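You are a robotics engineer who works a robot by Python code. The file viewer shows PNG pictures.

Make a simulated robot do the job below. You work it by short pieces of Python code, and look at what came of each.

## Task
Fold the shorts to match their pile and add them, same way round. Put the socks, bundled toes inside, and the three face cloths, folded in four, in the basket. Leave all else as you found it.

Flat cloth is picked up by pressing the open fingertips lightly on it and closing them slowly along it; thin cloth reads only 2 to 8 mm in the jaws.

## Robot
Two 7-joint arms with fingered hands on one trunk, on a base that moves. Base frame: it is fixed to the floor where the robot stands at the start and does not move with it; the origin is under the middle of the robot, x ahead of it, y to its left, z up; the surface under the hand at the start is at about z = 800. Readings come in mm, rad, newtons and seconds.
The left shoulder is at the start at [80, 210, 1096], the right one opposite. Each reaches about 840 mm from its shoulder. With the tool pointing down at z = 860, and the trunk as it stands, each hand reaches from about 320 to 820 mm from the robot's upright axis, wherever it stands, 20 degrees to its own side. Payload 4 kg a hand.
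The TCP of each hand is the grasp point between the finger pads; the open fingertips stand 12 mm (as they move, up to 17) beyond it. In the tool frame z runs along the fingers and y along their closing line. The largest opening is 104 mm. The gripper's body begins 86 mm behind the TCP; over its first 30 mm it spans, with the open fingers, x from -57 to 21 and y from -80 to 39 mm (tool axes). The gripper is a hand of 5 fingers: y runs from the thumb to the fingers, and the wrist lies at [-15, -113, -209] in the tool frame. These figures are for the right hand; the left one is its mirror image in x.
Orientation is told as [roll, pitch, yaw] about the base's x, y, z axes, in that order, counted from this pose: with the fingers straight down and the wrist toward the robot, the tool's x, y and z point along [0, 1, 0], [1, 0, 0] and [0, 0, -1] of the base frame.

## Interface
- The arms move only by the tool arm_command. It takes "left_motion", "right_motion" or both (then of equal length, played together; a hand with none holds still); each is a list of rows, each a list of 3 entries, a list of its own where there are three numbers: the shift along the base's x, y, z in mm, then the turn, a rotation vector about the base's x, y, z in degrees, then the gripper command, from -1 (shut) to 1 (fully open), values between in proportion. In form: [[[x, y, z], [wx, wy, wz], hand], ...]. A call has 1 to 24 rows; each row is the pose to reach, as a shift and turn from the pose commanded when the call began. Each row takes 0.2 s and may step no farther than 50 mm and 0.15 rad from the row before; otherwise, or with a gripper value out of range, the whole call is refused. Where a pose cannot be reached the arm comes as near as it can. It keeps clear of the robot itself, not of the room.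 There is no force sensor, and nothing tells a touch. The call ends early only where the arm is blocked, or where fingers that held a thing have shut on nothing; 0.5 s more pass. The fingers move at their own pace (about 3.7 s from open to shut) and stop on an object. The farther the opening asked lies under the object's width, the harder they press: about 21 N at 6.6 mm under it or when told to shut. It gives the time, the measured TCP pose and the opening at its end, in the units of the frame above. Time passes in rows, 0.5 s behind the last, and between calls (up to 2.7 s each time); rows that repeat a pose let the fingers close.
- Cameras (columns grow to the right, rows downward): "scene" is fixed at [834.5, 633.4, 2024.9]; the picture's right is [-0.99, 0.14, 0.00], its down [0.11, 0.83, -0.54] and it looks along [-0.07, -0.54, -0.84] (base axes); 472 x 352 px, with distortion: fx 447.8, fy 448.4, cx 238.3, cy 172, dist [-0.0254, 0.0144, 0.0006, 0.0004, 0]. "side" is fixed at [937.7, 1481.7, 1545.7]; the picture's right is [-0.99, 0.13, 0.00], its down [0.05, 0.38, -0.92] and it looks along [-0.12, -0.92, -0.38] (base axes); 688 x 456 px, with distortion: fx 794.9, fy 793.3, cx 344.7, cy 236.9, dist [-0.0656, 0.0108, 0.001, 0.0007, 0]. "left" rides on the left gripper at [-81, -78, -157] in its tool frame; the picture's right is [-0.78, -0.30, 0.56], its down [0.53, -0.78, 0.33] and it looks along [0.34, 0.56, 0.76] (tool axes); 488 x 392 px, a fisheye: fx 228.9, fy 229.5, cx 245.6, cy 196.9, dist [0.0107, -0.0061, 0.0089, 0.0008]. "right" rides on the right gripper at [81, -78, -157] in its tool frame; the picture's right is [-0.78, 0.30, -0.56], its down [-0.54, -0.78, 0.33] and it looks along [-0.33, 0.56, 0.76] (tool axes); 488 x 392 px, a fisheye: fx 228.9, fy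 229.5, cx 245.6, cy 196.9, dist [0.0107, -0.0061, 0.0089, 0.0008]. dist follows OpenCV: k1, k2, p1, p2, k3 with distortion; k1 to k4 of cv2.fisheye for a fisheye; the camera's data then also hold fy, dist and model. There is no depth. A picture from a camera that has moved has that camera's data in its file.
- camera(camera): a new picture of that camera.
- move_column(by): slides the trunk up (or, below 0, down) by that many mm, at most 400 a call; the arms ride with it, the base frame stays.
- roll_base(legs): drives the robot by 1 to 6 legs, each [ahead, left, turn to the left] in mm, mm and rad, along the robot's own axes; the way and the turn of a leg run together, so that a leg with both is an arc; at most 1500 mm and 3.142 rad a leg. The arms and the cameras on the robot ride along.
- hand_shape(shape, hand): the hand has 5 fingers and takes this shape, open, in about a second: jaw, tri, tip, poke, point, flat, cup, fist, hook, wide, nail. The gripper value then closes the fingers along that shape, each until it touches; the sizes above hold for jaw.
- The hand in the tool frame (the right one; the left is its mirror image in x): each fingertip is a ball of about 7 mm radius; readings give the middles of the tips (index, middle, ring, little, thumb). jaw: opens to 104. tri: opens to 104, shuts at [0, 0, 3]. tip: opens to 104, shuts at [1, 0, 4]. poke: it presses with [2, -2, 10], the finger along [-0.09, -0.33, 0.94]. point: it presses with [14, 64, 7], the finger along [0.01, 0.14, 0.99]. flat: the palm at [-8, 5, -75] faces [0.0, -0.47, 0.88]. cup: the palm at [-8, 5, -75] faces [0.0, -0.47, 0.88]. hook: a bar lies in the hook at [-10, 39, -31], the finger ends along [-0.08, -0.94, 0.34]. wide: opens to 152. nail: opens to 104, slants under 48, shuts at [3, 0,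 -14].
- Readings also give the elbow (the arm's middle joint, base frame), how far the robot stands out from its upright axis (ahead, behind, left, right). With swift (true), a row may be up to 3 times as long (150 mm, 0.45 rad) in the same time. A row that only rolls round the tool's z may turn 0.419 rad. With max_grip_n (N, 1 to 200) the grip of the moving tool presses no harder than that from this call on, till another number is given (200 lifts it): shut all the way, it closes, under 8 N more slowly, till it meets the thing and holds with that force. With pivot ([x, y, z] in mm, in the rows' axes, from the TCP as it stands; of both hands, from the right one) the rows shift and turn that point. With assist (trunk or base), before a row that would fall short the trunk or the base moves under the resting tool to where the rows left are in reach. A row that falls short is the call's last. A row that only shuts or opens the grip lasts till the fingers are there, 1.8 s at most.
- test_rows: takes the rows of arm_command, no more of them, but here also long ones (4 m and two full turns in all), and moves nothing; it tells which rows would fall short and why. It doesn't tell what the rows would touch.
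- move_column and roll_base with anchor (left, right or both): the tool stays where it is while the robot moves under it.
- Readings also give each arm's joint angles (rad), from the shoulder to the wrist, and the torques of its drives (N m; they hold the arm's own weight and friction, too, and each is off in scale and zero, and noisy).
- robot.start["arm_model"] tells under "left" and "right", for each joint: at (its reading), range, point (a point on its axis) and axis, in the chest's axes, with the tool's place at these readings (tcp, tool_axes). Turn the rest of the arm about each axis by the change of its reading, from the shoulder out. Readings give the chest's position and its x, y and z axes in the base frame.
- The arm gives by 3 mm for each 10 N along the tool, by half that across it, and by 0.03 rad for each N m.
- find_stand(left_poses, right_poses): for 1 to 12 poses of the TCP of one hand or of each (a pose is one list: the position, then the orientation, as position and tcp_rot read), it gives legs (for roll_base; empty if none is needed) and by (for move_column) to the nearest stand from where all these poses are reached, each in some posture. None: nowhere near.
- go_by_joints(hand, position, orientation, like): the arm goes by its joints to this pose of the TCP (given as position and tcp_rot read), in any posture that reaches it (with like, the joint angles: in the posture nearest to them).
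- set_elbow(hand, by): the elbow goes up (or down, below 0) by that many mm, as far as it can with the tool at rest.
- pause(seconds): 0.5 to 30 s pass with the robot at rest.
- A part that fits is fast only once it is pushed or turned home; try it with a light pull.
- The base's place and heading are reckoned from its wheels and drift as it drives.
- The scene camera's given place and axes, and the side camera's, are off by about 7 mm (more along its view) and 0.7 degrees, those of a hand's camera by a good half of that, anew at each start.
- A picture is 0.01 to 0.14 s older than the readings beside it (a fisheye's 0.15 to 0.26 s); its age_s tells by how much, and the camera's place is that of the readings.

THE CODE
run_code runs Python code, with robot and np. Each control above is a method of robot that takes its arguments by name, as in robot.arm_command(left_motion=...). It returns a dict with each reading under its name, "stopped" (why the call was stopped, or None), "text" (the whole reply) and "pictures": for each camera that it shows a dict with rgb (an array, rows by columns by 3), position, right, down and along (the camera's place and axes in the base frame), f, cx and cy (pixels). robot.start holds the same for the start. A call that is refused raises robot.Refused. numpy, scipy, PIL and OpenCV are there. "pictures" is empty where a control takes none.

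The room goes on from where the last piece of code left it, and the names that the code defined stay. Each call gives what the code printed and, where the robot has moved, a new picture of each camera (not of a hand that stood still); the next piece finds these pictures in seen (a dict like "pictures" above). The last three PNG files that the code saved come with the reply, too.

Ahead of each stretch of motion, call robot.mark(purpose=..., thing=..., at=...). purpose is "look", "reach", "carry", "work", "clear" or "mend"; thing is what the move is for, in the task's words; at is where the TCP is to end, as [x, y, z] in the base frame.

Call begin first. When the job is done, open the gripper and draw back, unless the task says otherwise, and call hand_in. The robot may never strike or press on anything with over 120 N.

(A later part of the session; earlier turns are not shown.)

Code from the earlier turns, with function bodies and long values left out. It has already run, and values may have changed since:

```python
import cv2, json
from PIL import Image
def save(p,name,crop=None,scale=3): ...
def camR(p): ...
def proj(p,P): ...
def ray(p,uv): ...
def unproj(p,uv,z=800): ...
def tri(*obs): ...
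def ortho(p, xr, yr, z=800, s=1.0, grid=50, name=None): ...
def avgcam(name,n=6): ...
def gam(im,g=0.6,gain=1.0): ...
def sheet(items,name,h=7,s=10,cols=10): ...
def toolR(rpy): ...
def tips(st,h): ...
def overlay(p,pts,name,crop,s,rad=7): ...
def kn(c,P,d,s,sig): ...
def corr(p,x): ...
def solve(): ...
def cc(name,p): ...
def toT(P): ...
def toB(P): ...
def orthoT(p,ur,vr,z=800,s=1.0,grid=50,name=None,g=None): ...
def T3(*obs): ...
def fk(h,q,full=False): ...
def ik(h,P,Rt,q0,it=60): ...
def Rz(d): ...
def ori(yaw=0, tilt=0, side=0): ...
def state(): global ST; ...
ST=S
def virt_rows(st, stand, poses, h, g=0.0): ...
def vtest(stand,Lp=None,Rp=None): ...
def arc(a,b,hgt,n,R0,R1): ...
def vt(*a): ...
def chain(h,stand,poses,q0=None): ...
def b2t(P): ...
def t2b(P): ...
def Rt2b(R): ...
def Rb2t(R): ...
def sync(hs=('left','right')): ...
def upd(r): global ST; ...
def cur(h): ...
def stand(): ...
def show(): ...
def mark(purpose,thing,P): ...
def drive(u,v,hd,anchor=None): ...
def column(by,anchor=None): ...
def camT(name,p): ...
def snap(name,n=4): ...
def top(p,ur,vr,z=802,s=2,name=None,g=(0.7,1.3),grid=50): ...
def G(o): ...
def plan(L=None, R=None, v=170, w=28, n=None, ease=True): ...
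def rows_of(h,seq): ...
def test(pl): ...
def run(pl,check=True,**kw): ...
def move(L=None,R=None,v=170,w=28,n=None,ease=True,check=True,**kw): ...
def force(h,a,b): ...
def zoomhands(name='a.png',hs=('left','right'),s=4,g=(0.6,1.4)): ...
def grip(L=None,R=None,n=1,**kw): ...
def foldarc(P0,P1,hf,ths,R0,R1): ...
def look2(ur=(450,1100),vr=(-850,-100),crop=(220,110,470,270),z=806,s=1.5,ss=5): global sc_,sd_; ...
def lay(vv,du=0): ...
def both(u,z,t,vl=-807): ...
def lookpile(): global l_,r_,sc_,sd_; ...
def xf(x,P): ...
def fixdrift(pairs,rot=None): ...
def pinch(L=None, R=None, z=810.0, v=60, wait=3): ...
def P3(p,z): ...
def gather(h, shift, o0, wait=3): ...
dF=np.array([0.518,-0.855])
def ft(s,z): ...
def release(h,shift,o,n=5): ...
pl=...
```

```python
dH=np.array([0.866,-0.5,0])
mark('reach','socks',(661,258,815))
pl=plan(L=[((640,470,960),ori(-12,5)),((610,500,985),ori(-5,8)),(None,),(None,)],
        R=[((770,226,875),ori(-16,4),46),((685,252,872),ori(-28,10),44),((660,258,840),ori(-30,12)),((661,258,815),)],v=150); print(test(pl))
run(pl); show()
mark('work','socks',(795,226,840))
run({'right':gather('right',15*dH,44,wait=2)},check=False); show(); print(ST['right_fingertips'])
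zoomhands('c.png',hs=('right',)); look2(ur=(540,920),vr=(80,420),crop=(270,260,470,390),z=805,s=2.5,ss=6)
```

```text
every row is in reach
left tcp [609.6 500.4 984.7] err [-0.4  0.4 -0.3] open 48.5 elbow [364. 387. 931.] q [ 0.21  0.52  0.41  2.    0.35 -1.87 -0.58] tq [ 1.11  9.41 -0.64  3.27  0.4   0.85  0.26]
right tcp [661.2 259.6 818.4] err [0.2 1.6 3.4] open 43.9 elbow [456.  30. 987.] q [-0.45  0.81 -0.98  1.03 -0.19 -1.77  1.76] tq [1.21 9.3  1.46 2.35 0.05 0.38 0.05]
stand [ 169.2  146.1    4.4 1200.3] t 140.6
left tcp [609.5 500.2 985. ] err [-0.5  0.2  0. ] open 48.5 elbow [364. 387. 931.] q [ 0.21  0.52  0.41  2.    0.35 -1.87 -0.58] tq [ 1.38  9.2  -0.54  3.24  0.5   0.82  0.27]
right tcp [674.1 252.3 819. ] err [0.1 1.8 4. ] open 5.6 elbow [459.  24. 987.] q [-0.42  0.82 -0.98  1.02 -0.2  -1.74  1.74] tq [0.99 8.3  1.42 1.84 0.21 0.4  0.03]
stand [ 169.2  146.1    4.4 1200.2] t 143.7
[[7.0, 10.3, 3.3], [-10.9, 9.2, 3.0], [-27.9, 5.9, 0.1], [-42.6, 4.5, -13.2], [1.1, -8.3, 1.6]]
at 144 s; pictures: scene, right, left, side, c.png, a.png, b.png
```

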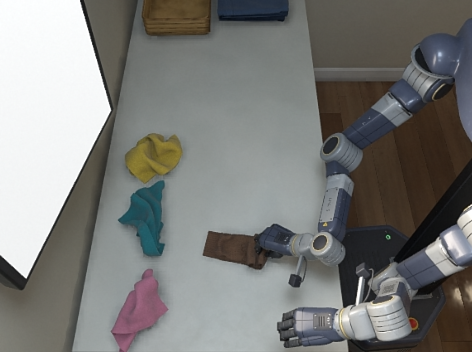

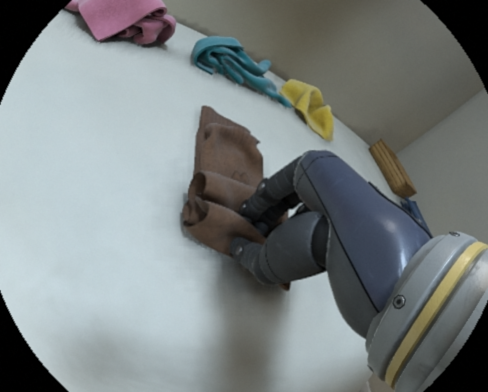

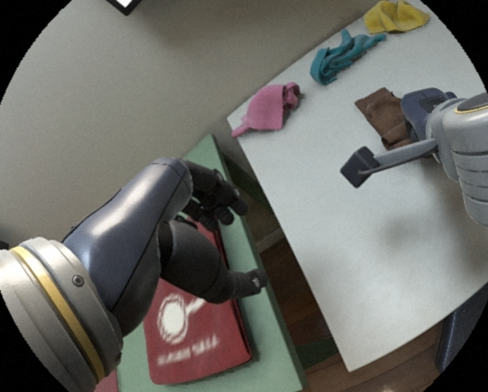

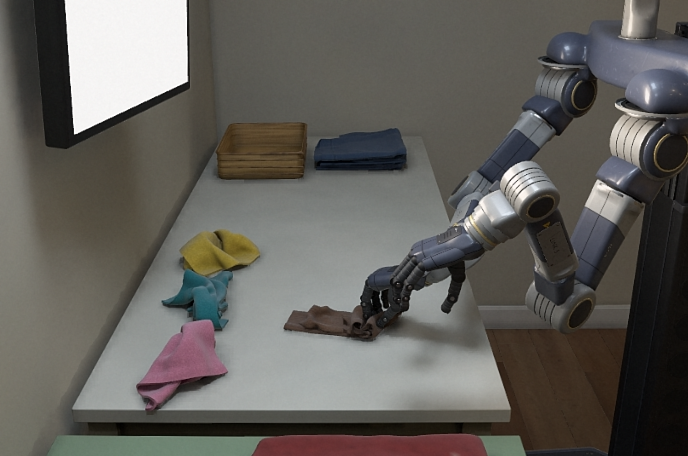

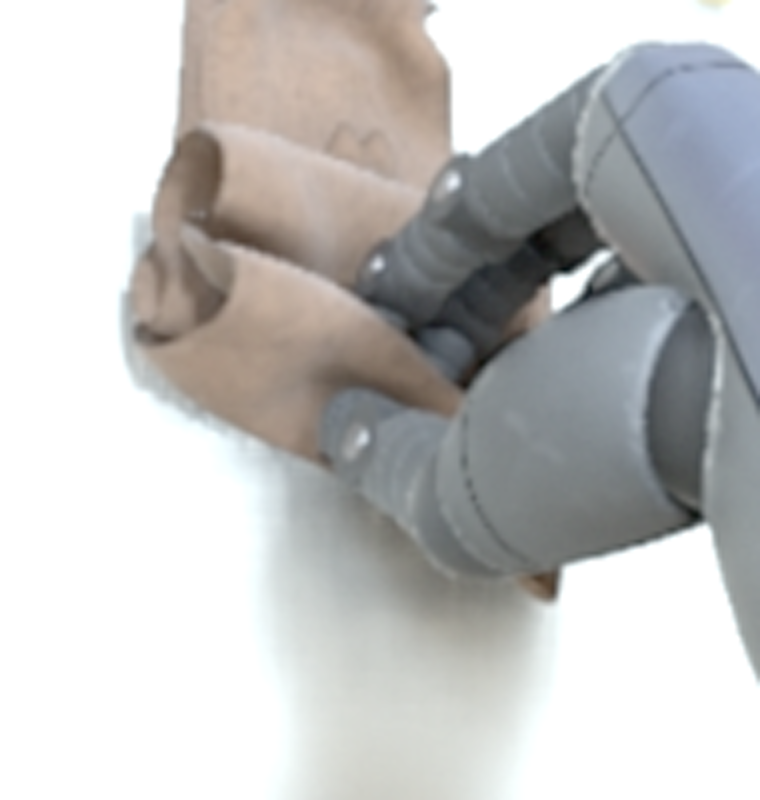

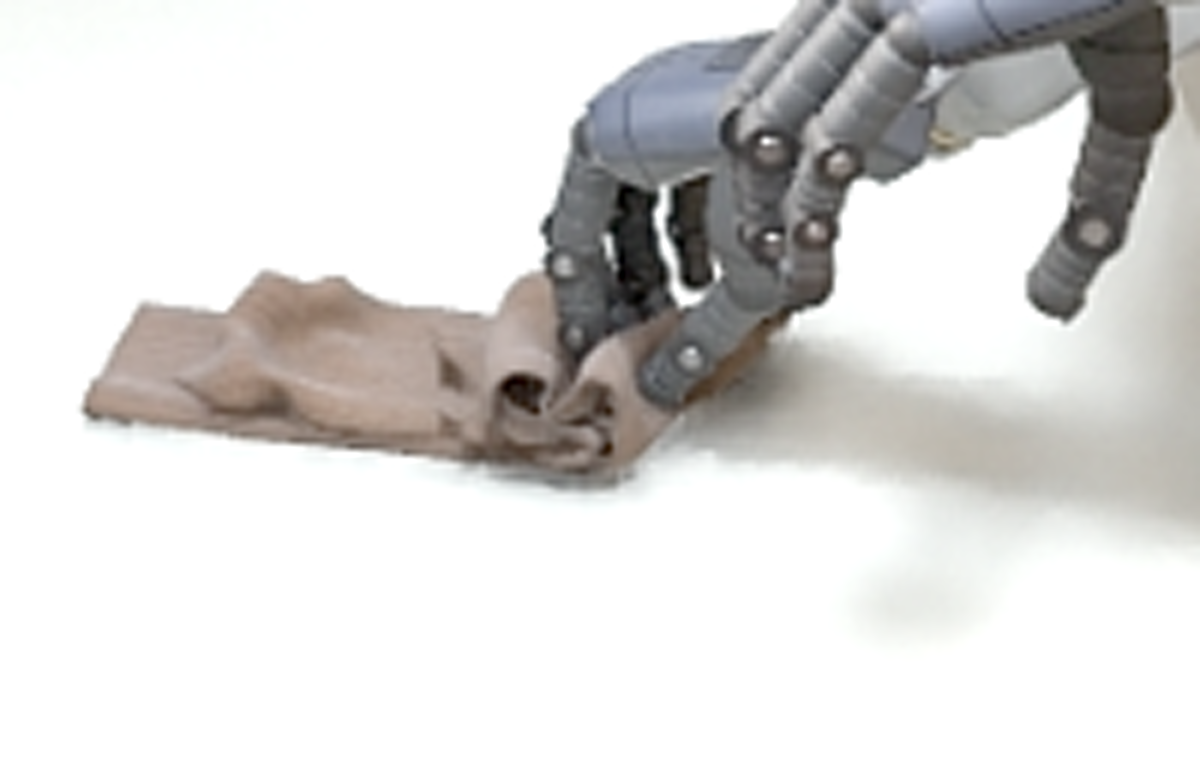

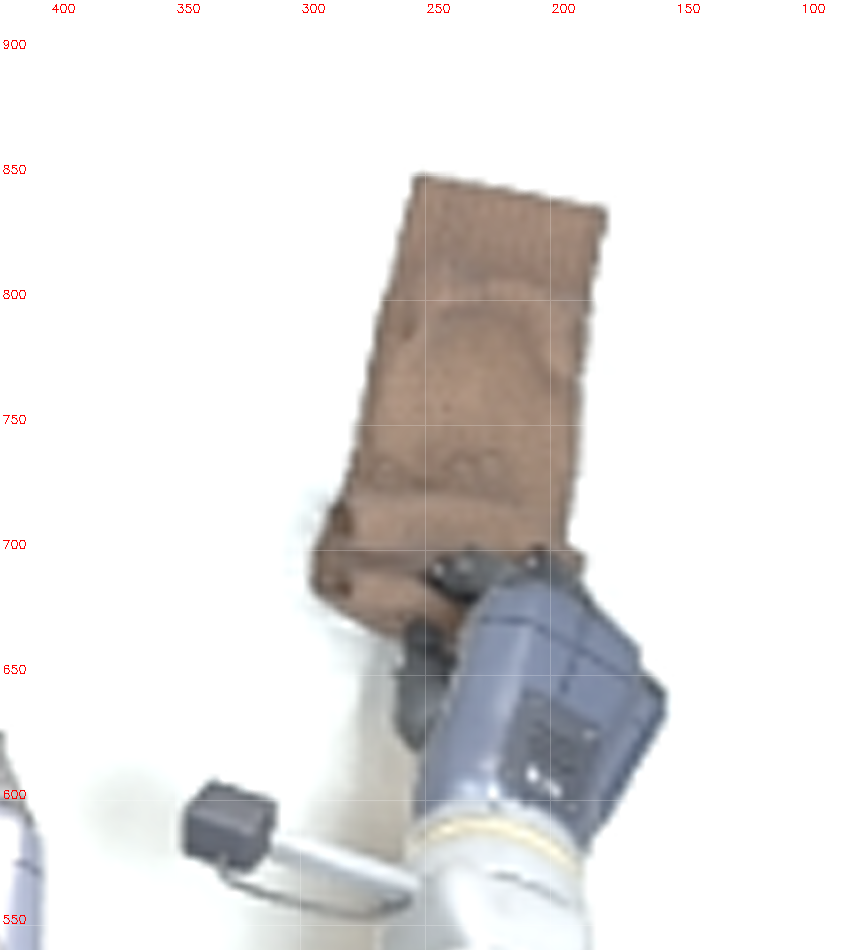

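```python
pl=plan(R=[((690,248,848),ori(-28,6)),((728,240,876),ori(-20,-6)),((770,231,868),ori(-10,-16)),((800,225,846),ori(-3,-21))],v=90); print(test(pl))
run(pl); show(); zoomhands('c.png',hs=('right',)); look2(ur=(540,920),vr=(80,420),crop=(270,260,470,390),z=805,s=2.5,ss=6)
```

```text
every row is in reach
left tcp [610.5 500.5 984.8] err [ 0.5  0.5 -0.2] open 48.5 elbow [365. 387. 931.] q [ 0.21  0.52  0.41  2.    0.35 -1.88 -0.58] tq [ 1.38  8.87 -0.65  3.62  0.5   0.72  0.25]
right tcp [800.8 225.4 846. ] err [0.8 0.4 0. ] open 4.6 elbow [ 527.   30. 1083.] q [-0.31  1.22 -0.67  0.37  0.44 -1.3   0.69] tq [ 0.86 16.6   0.3   4.75 -0.25  0.36  0.12]
stand [ 169.3  146.1    4.4 1200. ] t 147.1
at 153 s; pictures: scene, right, side, c.png, a.png, b.png
```

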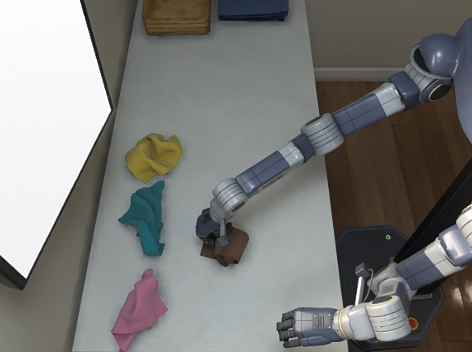

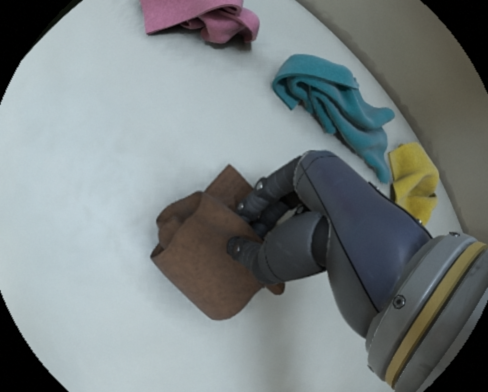

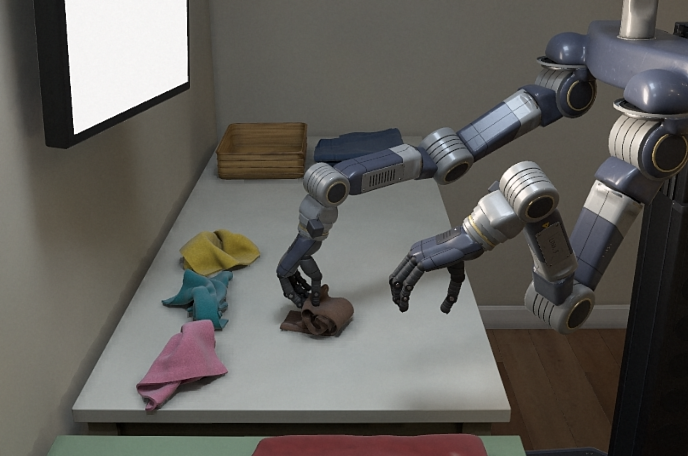

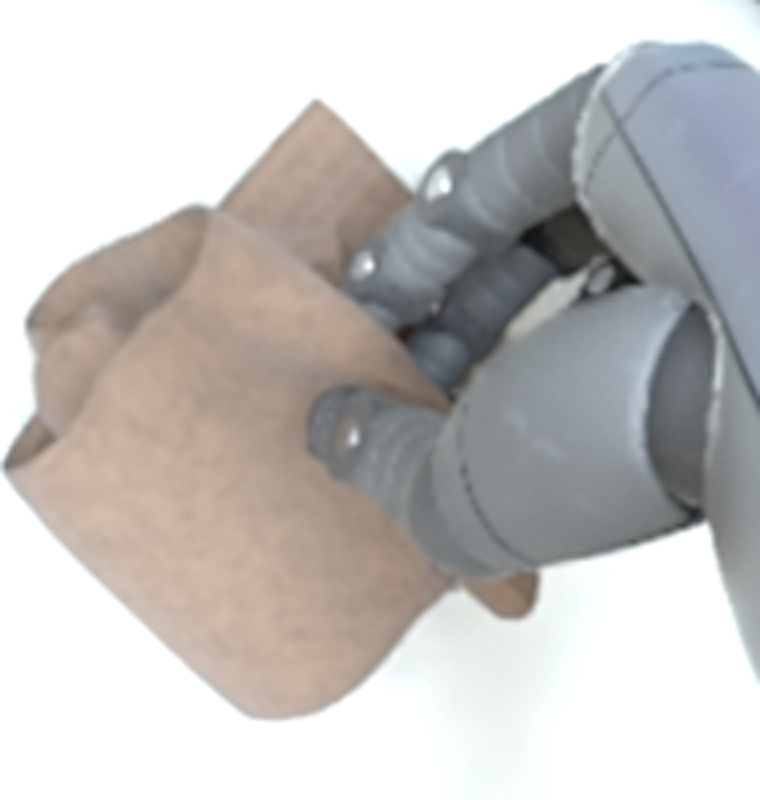

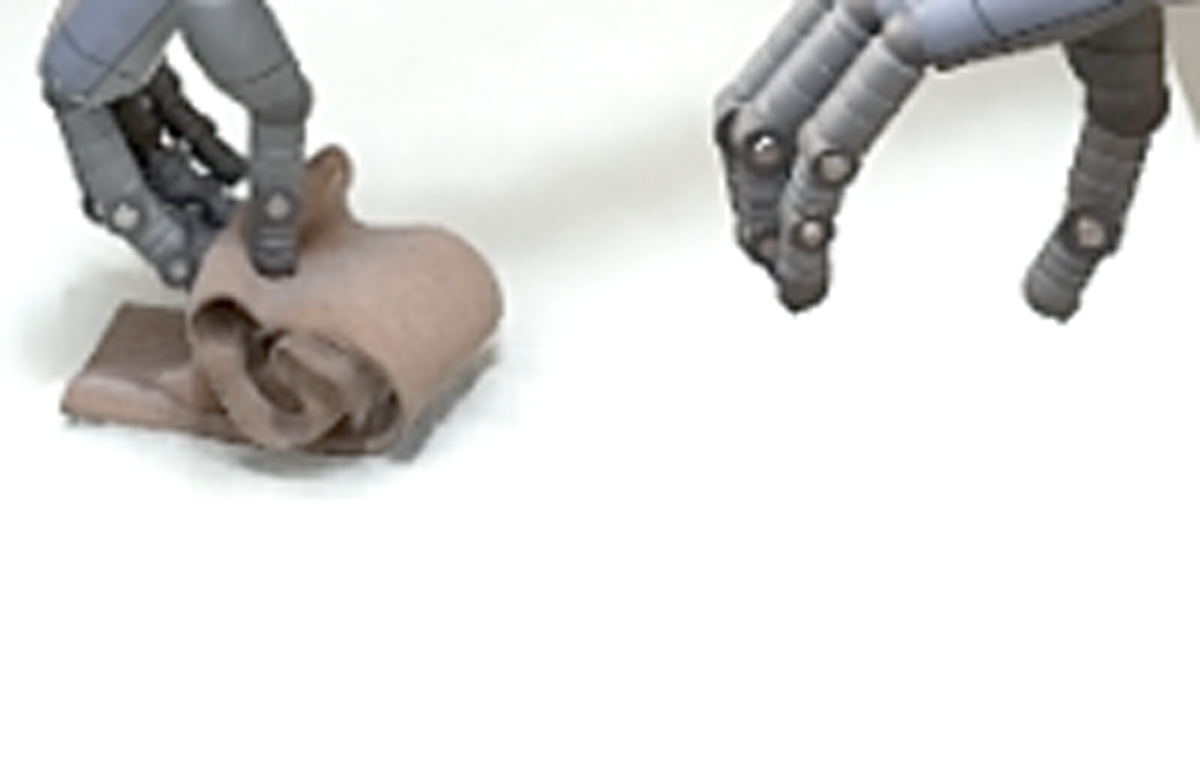

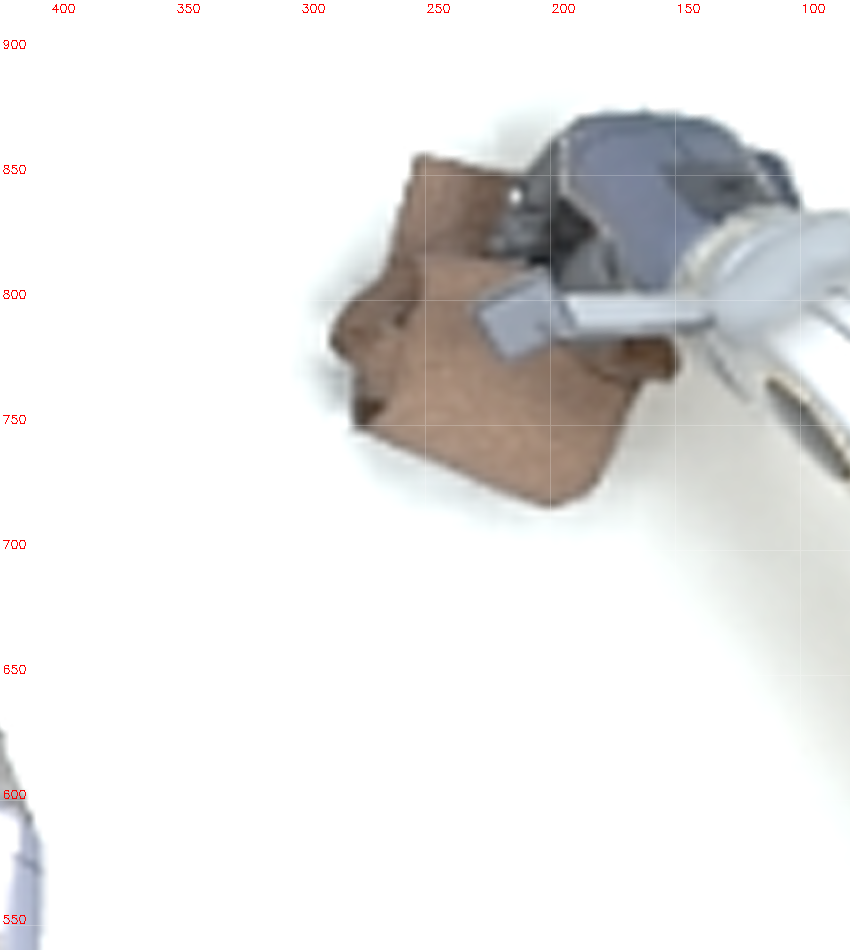

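```python
pl=plan(R=[((820,222,842),ori(-3,-17)),((838,219,833),ori(-3,-13))],v=60); print(test(pl))
run(pl)
mark('reach','socks',(805,222,815))
run({'right':release('right',(4,0,6),30,6)},check=False)
pl=plan(R=[((842,219,868),ori(-4,-8),60),((825,221,893),ori(-10,-2),85),((808,223,895),ori(-14,1),104)],v=55); print(test(pl))
run(pl); show(); zoomhands('c.png',hs=('right',)); look2(ur=(640,920),vr=(80,420),crop=(260,270,400,370),z=805,s=3,ss=8)
```

```text
every row is in reach
every row is in reach
left tcp [610.6 500.5 984.7] err [ 0.6  0.5 -0.3] open 48.5 elbow [364. 387. 932.] q [ 0.21  0.52  0.41  2.    0.35 -1.88 -0.58] tq [ 1.4   8.93 -0.59  3.36  0.53  0.79  0.28]
right tcp [808.  223.5 895.2] err [0.  0.5 0.2] open 97.0 elbow [ 518.   -4. 1047.] q [-0.21  1.08 -0.85  0.87  0.13 -1.44  1.15] tq [ 0.45 15.45  1.96  3.77 -0.61  0.46  0.12]
stand [ 169.3  146.1    4.4 1200.6] t 158.4
at 165 s; pictures: scene, right, side, c.png, a.png, b.png
```

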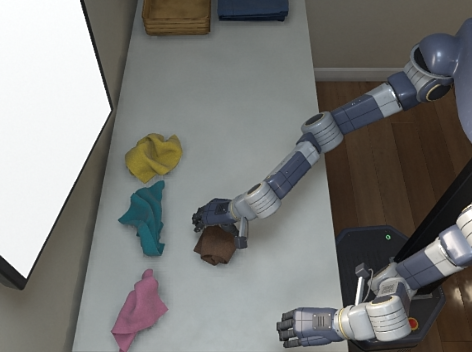

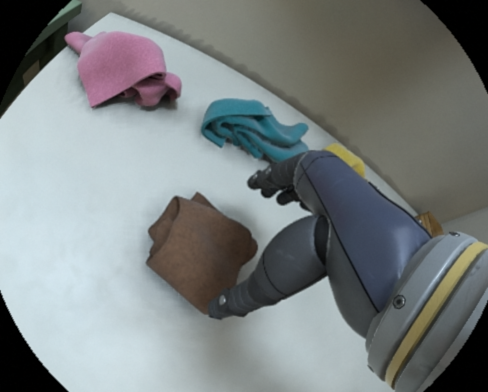

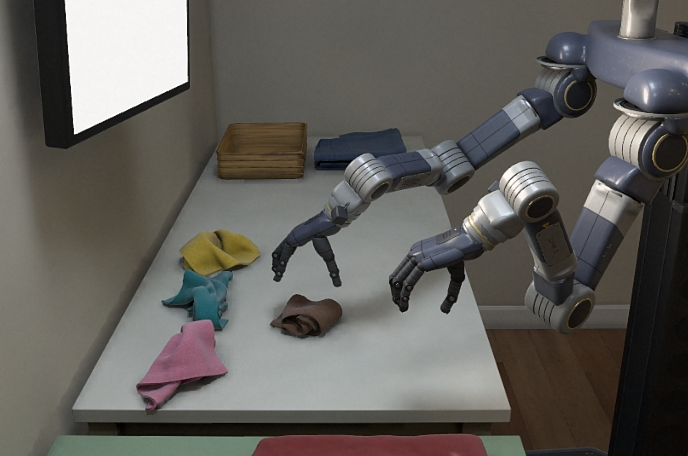

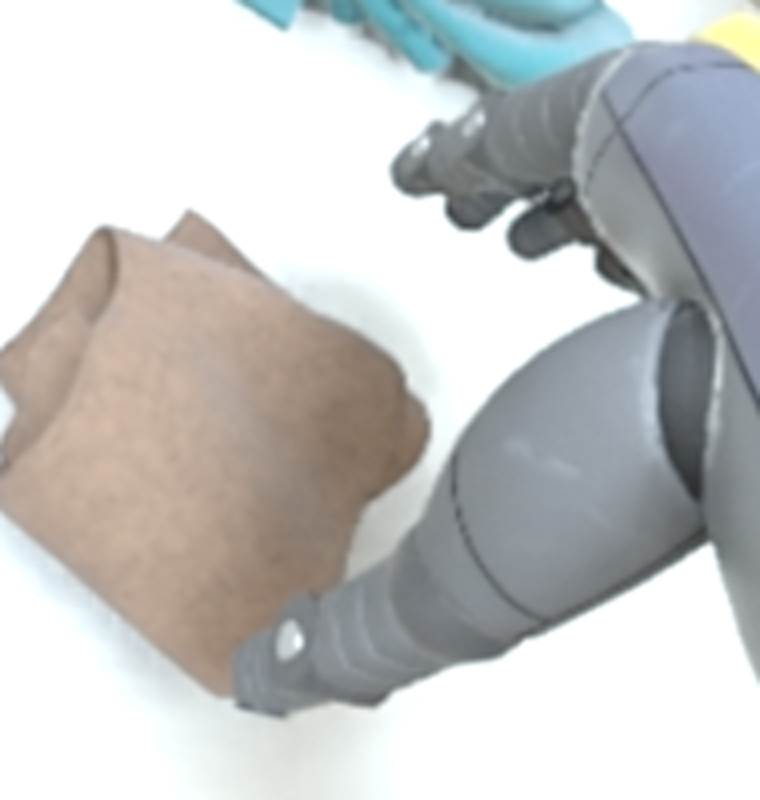

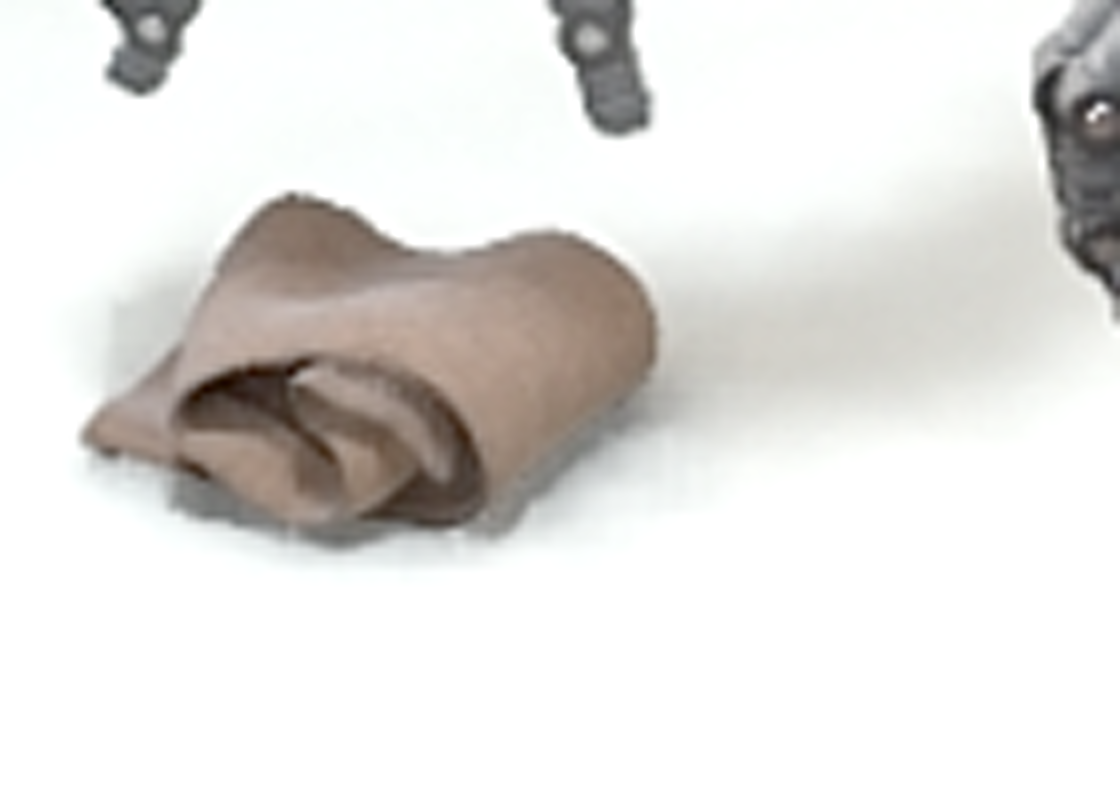

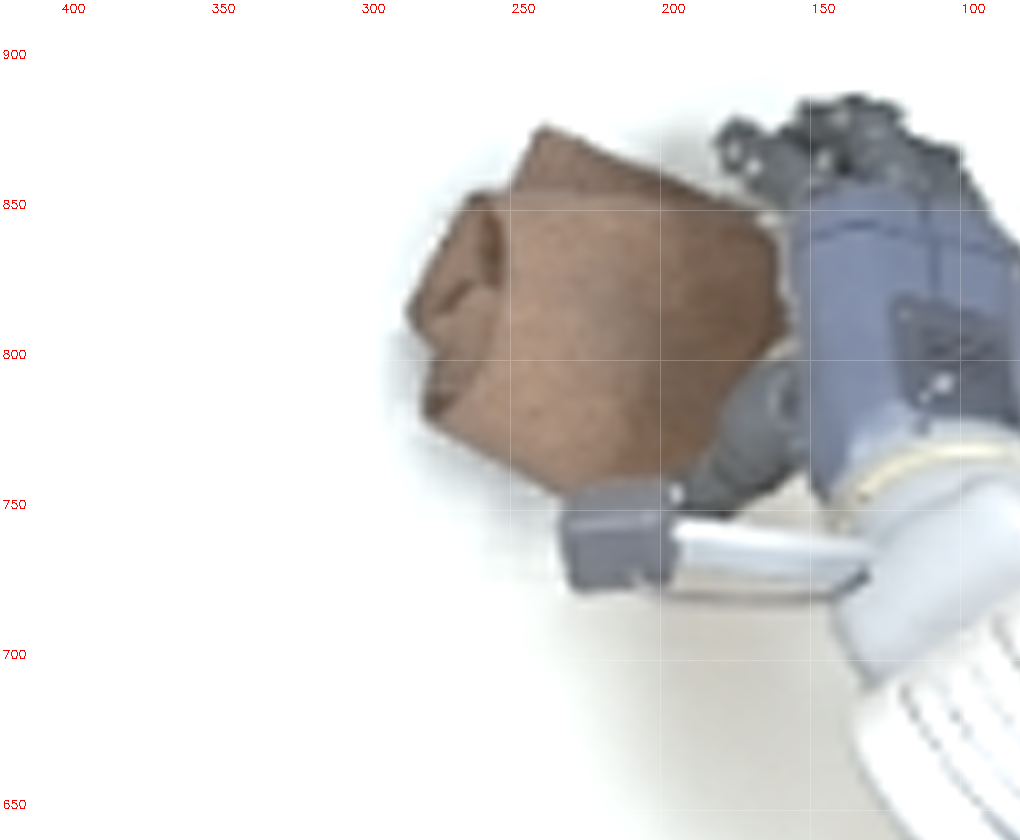

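```python
l_=snap('left',6); r_=snap('right',6); sc_=snap('scene',6); sd_=snap('side',6)
def crop_at(p,P,half,s,g=(0.7,1.4),size=700):
    uv=proj(p,np.array(P,float)); d=np.linalg.norm(np.array(P)-p['position']); h=half/d*p['f']; k=size/(2*h)
    M=np.array([[k,0,(h-uv[0])*k],[0,k,(h-uv[1])*k]],float)
    im=cv2.warpAffine(gam(p.get('rgbf',p['rgb']),*g),M,(size,size),flags=cv2.INTER_CUBIC); return im,M
VIEW={}
def views(P,half,cams,name='a.png',size=700,cols=2,marks=(),g=(0.7,1.4)):
    ims=[]
    for i,(n,p) in enumerate(cams):
        im,M=crop_at(p,P,half,0,g=g,size=size); VIEW[n]=(p,M,np.array([(i%cols)*size,(i//cols)*size]))
        for Q in marks:
            c=M@np.r_[proj(p,np.array(Q,float)),1]; cv2.circle(im,(int(c[0]),int(c[1])),4,(255,0,0),1)
        cv2.putText(im,n,(4,16),0,0.6,(255,0,0),2); ims.append(im)
    while len(ims)%cols: ims.append(np.zeros_like(ims[0]))
    Image.fromarray(np.vstack([np.hstack(ims[i:i+cols]) for i in range(0,len(ims),cols)])).save(name)
def px(n,x,y):
    p,M,o=VIEW[n]; return p,(np.array([x,y],float)-o-M[:,2])/M[0,0]
def t3(*a):
    X,e=tri(*[px(*x) for x in a]); return X.round(1),e
def at(n,x,y,z): return unproj(*px(n,x,y),z).round(1)
views((1020,400,820),140,[('scene',sc_),('side',sd_),('left',l_),('right',r_)])
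```

```text
at 178 s; pictures: a.png
```

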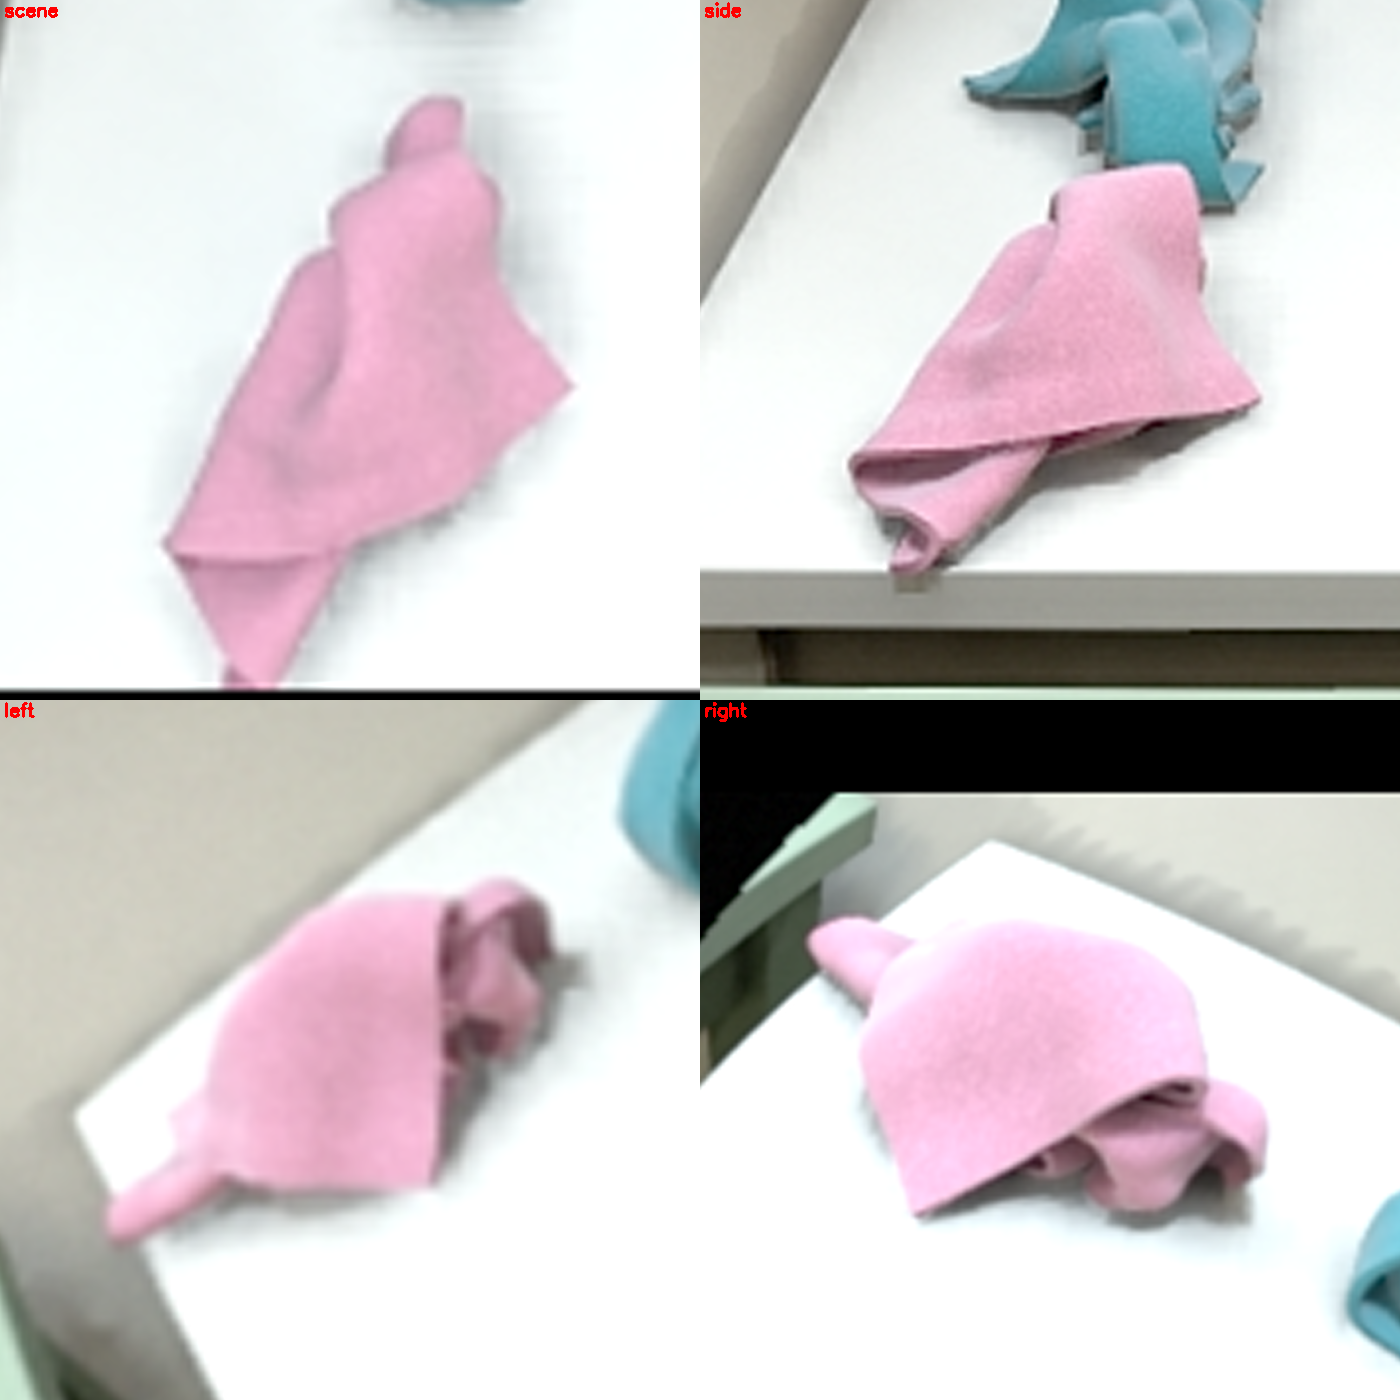

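```python
print('corner',t3(('scene',574,386),('side',1261,399),('left',435,1186),('right',917,1216)))
print('corner fixed',t3(('scene',574,386),('side',1261,399)))
print('fold at far end of edge',t3(('scene',165,543),('side',852,460)))
print('edge top',t3(('scene',466,152),('side',1187,168),('right',1200,1078)))
print('tail',t3(('side',905,565),('left',115,1235),('right',815,938)))
print('edge kink',t3(('scene',500,285),('side',1202,320)))
for z in (815,830,845): print(z,at('scene',460,492,z),at('side',1150,415,z),at('right',862,1050,z))
```

```text
corner (array([937.7, 409. , 804.1]), [0.7, 0.5, 1.2, 1.7])
corner fixed (array([937.3, 408.6, 803.6]), [0.1, 0.1])
fold at far end of edge (array([1081.1,  469.3,  814.1]), [0.2, 0.2])
edge top (array([974.1, 339.6, 869.5]), [0.6, 2.1, 2.3])
tail (array([1048.7,  525.4,  806.9]), [0.7, 1.8, 1.7])
edge kink (array([965.4, 374.7, 818.8]), [0.8, 0.8])
815 [974.2 450.7 815. ] [974.7 438.5 815. ] [989.3 462.4 815. ]
830 [971.3 454.3 830. ] [969.6 462.2 830. ] [974.  453.1 830. ]
845 [968.4 457.9 845. ] [964.5 486.  845. ] [958.6 443.8 845. ]
at 178 s; pictures: none, as the robot has not moved
```

```python
mark('reach','socks',(806,224,811))
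pl=plan(R=[((806,224,850),ori(-20,1),104),((806,224,811.5),)],v=80); print(test(pl)); run(pl)
P,Rm=cur('right')
run({'right':[(P,Rm,G(o)) for o in(80,55,30,14,14)]},check=False); show(); print(ST['right_fingertips'])
zoomhands('c.png',hs=('right',)); look2(ur=(640,920),vr=(80,420),crop=(260,270,400,370),z=805,s=3,ss=8)
```

```text
every row is in reach
left tcp [610.3 500.4 984.9] err [ 0.3  0.4 -0.1] open 48.5 elbow [364. 387. 932.] q [ 0.21  0.52  0.41  2.    0.35 -1.88 -0.58] tq [ 1.49  8.77 -0.37  3.12  0.5   0.81  0.28]
right tcp [806.3 224.1 812.8] err [0.3 0.1 1.3] open 23.1 elbow [ 501.   16. 1031.] q [-0.3   1.02 -0.85  0.65  0.05 -1.28  1.32] tq [ 0.6  13.75  1.09  3.6  -0.32  0.25  0.06]
stand [ 169.3  146.1    4.4 1200.7] t 183.8
[[5.2, 17.5, 2.3], [-10.5, 18.1, 2.5], [-27.8, 16.7, 1.9], [-41.9, 18.3, -11.6], [2.3, -8.3, 0.0]]
at 185 s; pictures: scene, right, side, c.png, a.png, b.png
```

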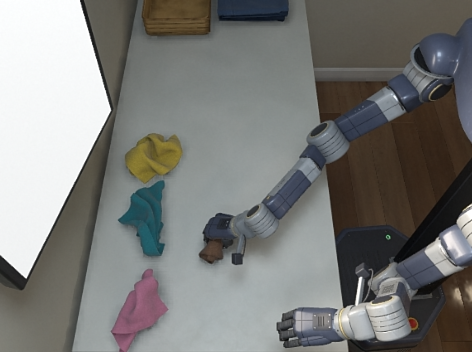

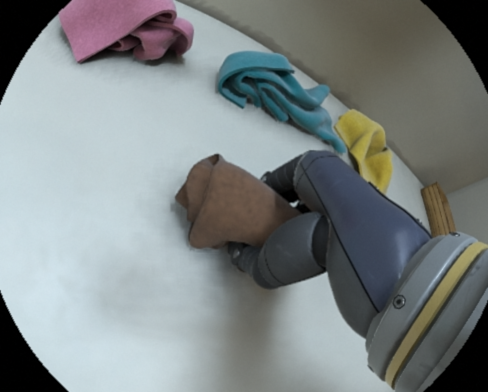

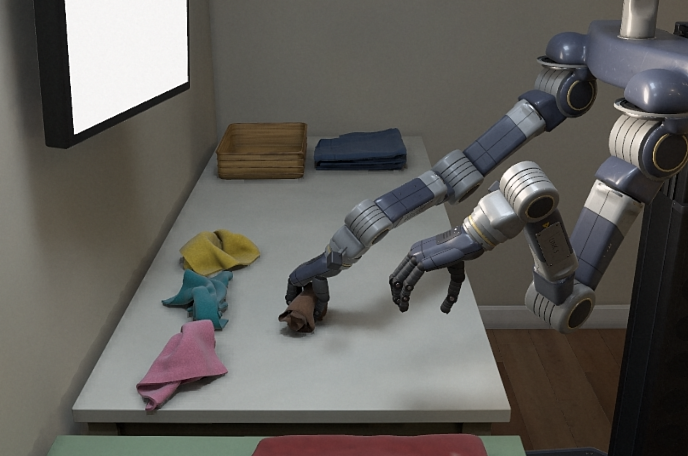

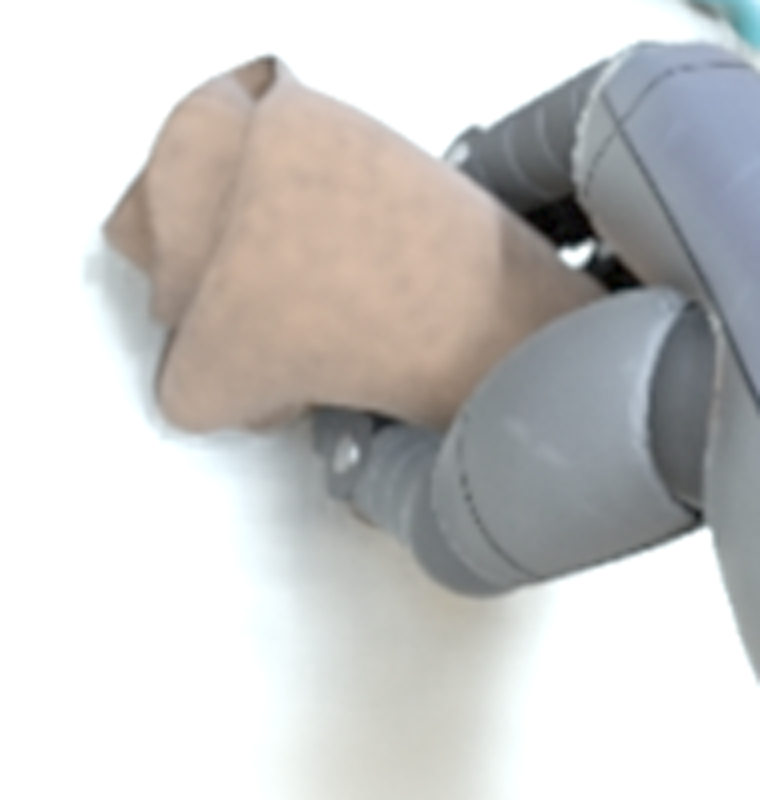

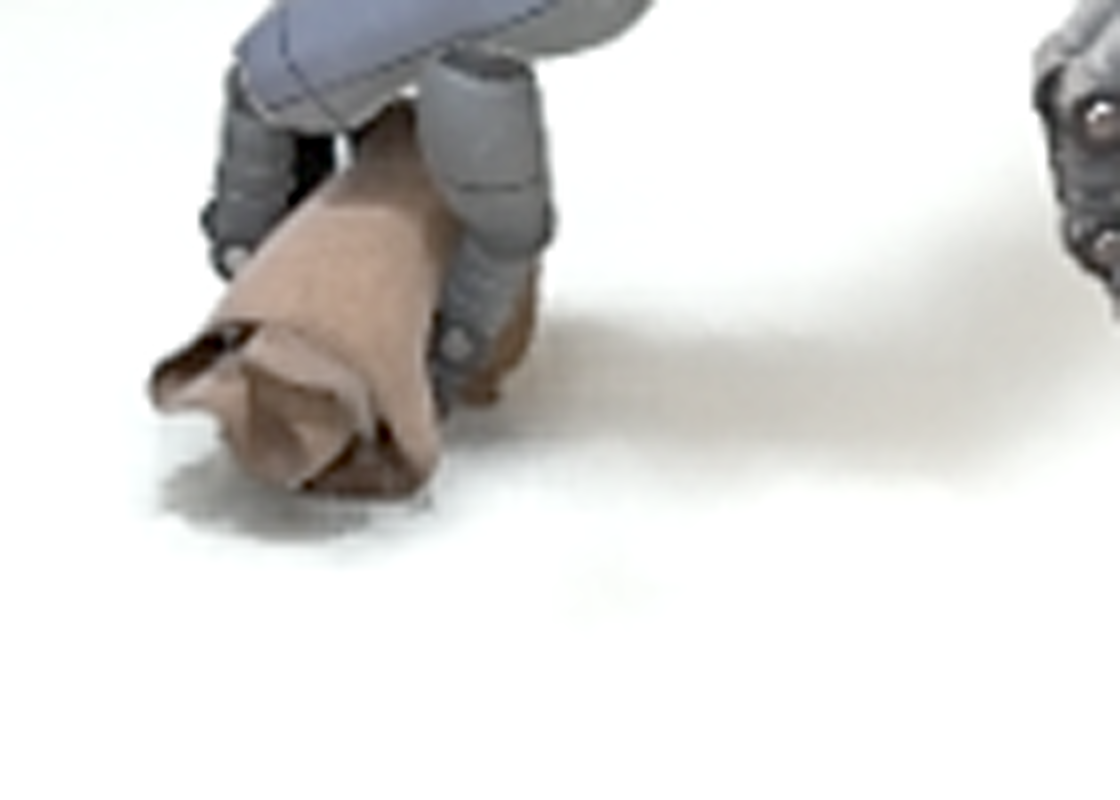

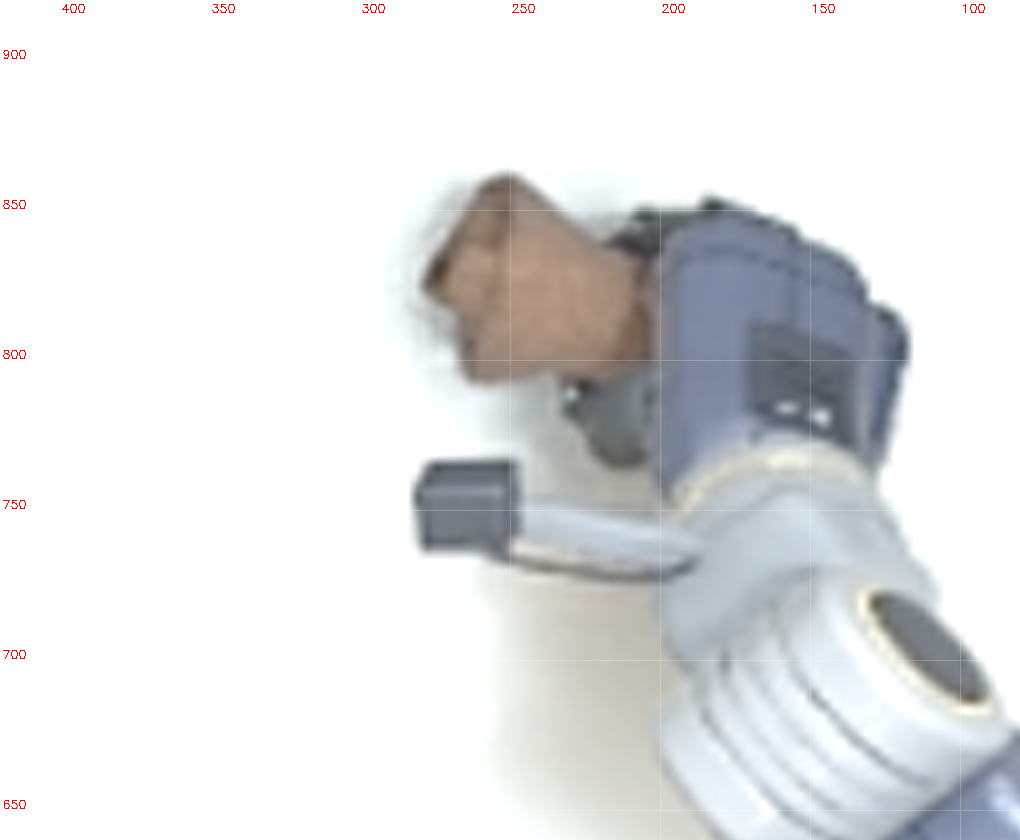

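```python
mark('carry','socks',(785,-35,950))
pl=plan(L=[((640,490,975),ori(-3,7),45),((740,440,920),ori(3,4),40),((835,412,870),ori(7,3),36)],R=[((804,215,875),ori(-20,1),12),((795,110,935),ori(-12,2)),((785,-35,950),ori(-3,3))],v=190); print(test(pl)); run(pl)
mark('reach','pink face cloth',(953,411,812))
drive(280,146,4.4); show()
l_=snap('left'); r_=snap('right'); sc_=snap('scene'); sd_=snap('side')
views((975,400,815),90,[('left',l_),('side',sd_)],marks=[(937.7,409,804.1)],g=(0.8,1.1))
zoomhands('c.png',hs=('right',))
```

```text
every row is in reach
left tcp [944.5 412.5 869.9] err [0. 0. 0.] open 35.6 elbow [539. 354. 972.] q [-0.07  0.78  0.21  1.09 -0.1  -1.15 -0.09] tq [ 1.35 14.   -0.58  6.06  0.06  0.78  0.28]
right tcp [895.2 -34.1 950. ] err [0. 0. 0.] open 13.5 elbow [ 555. -178.  990.] q [ 0.58  0.84 -0.83  1.57  0.33 -1.49  0.49] tq [ 0.23 11.7   2.6   4.32 -0.39  1.    0.06]
stand [ 277.6  139.5    4.2 1200.2] t 192.6
at 193 s; pictures: scene, right, left, side, a.png, c.png
```

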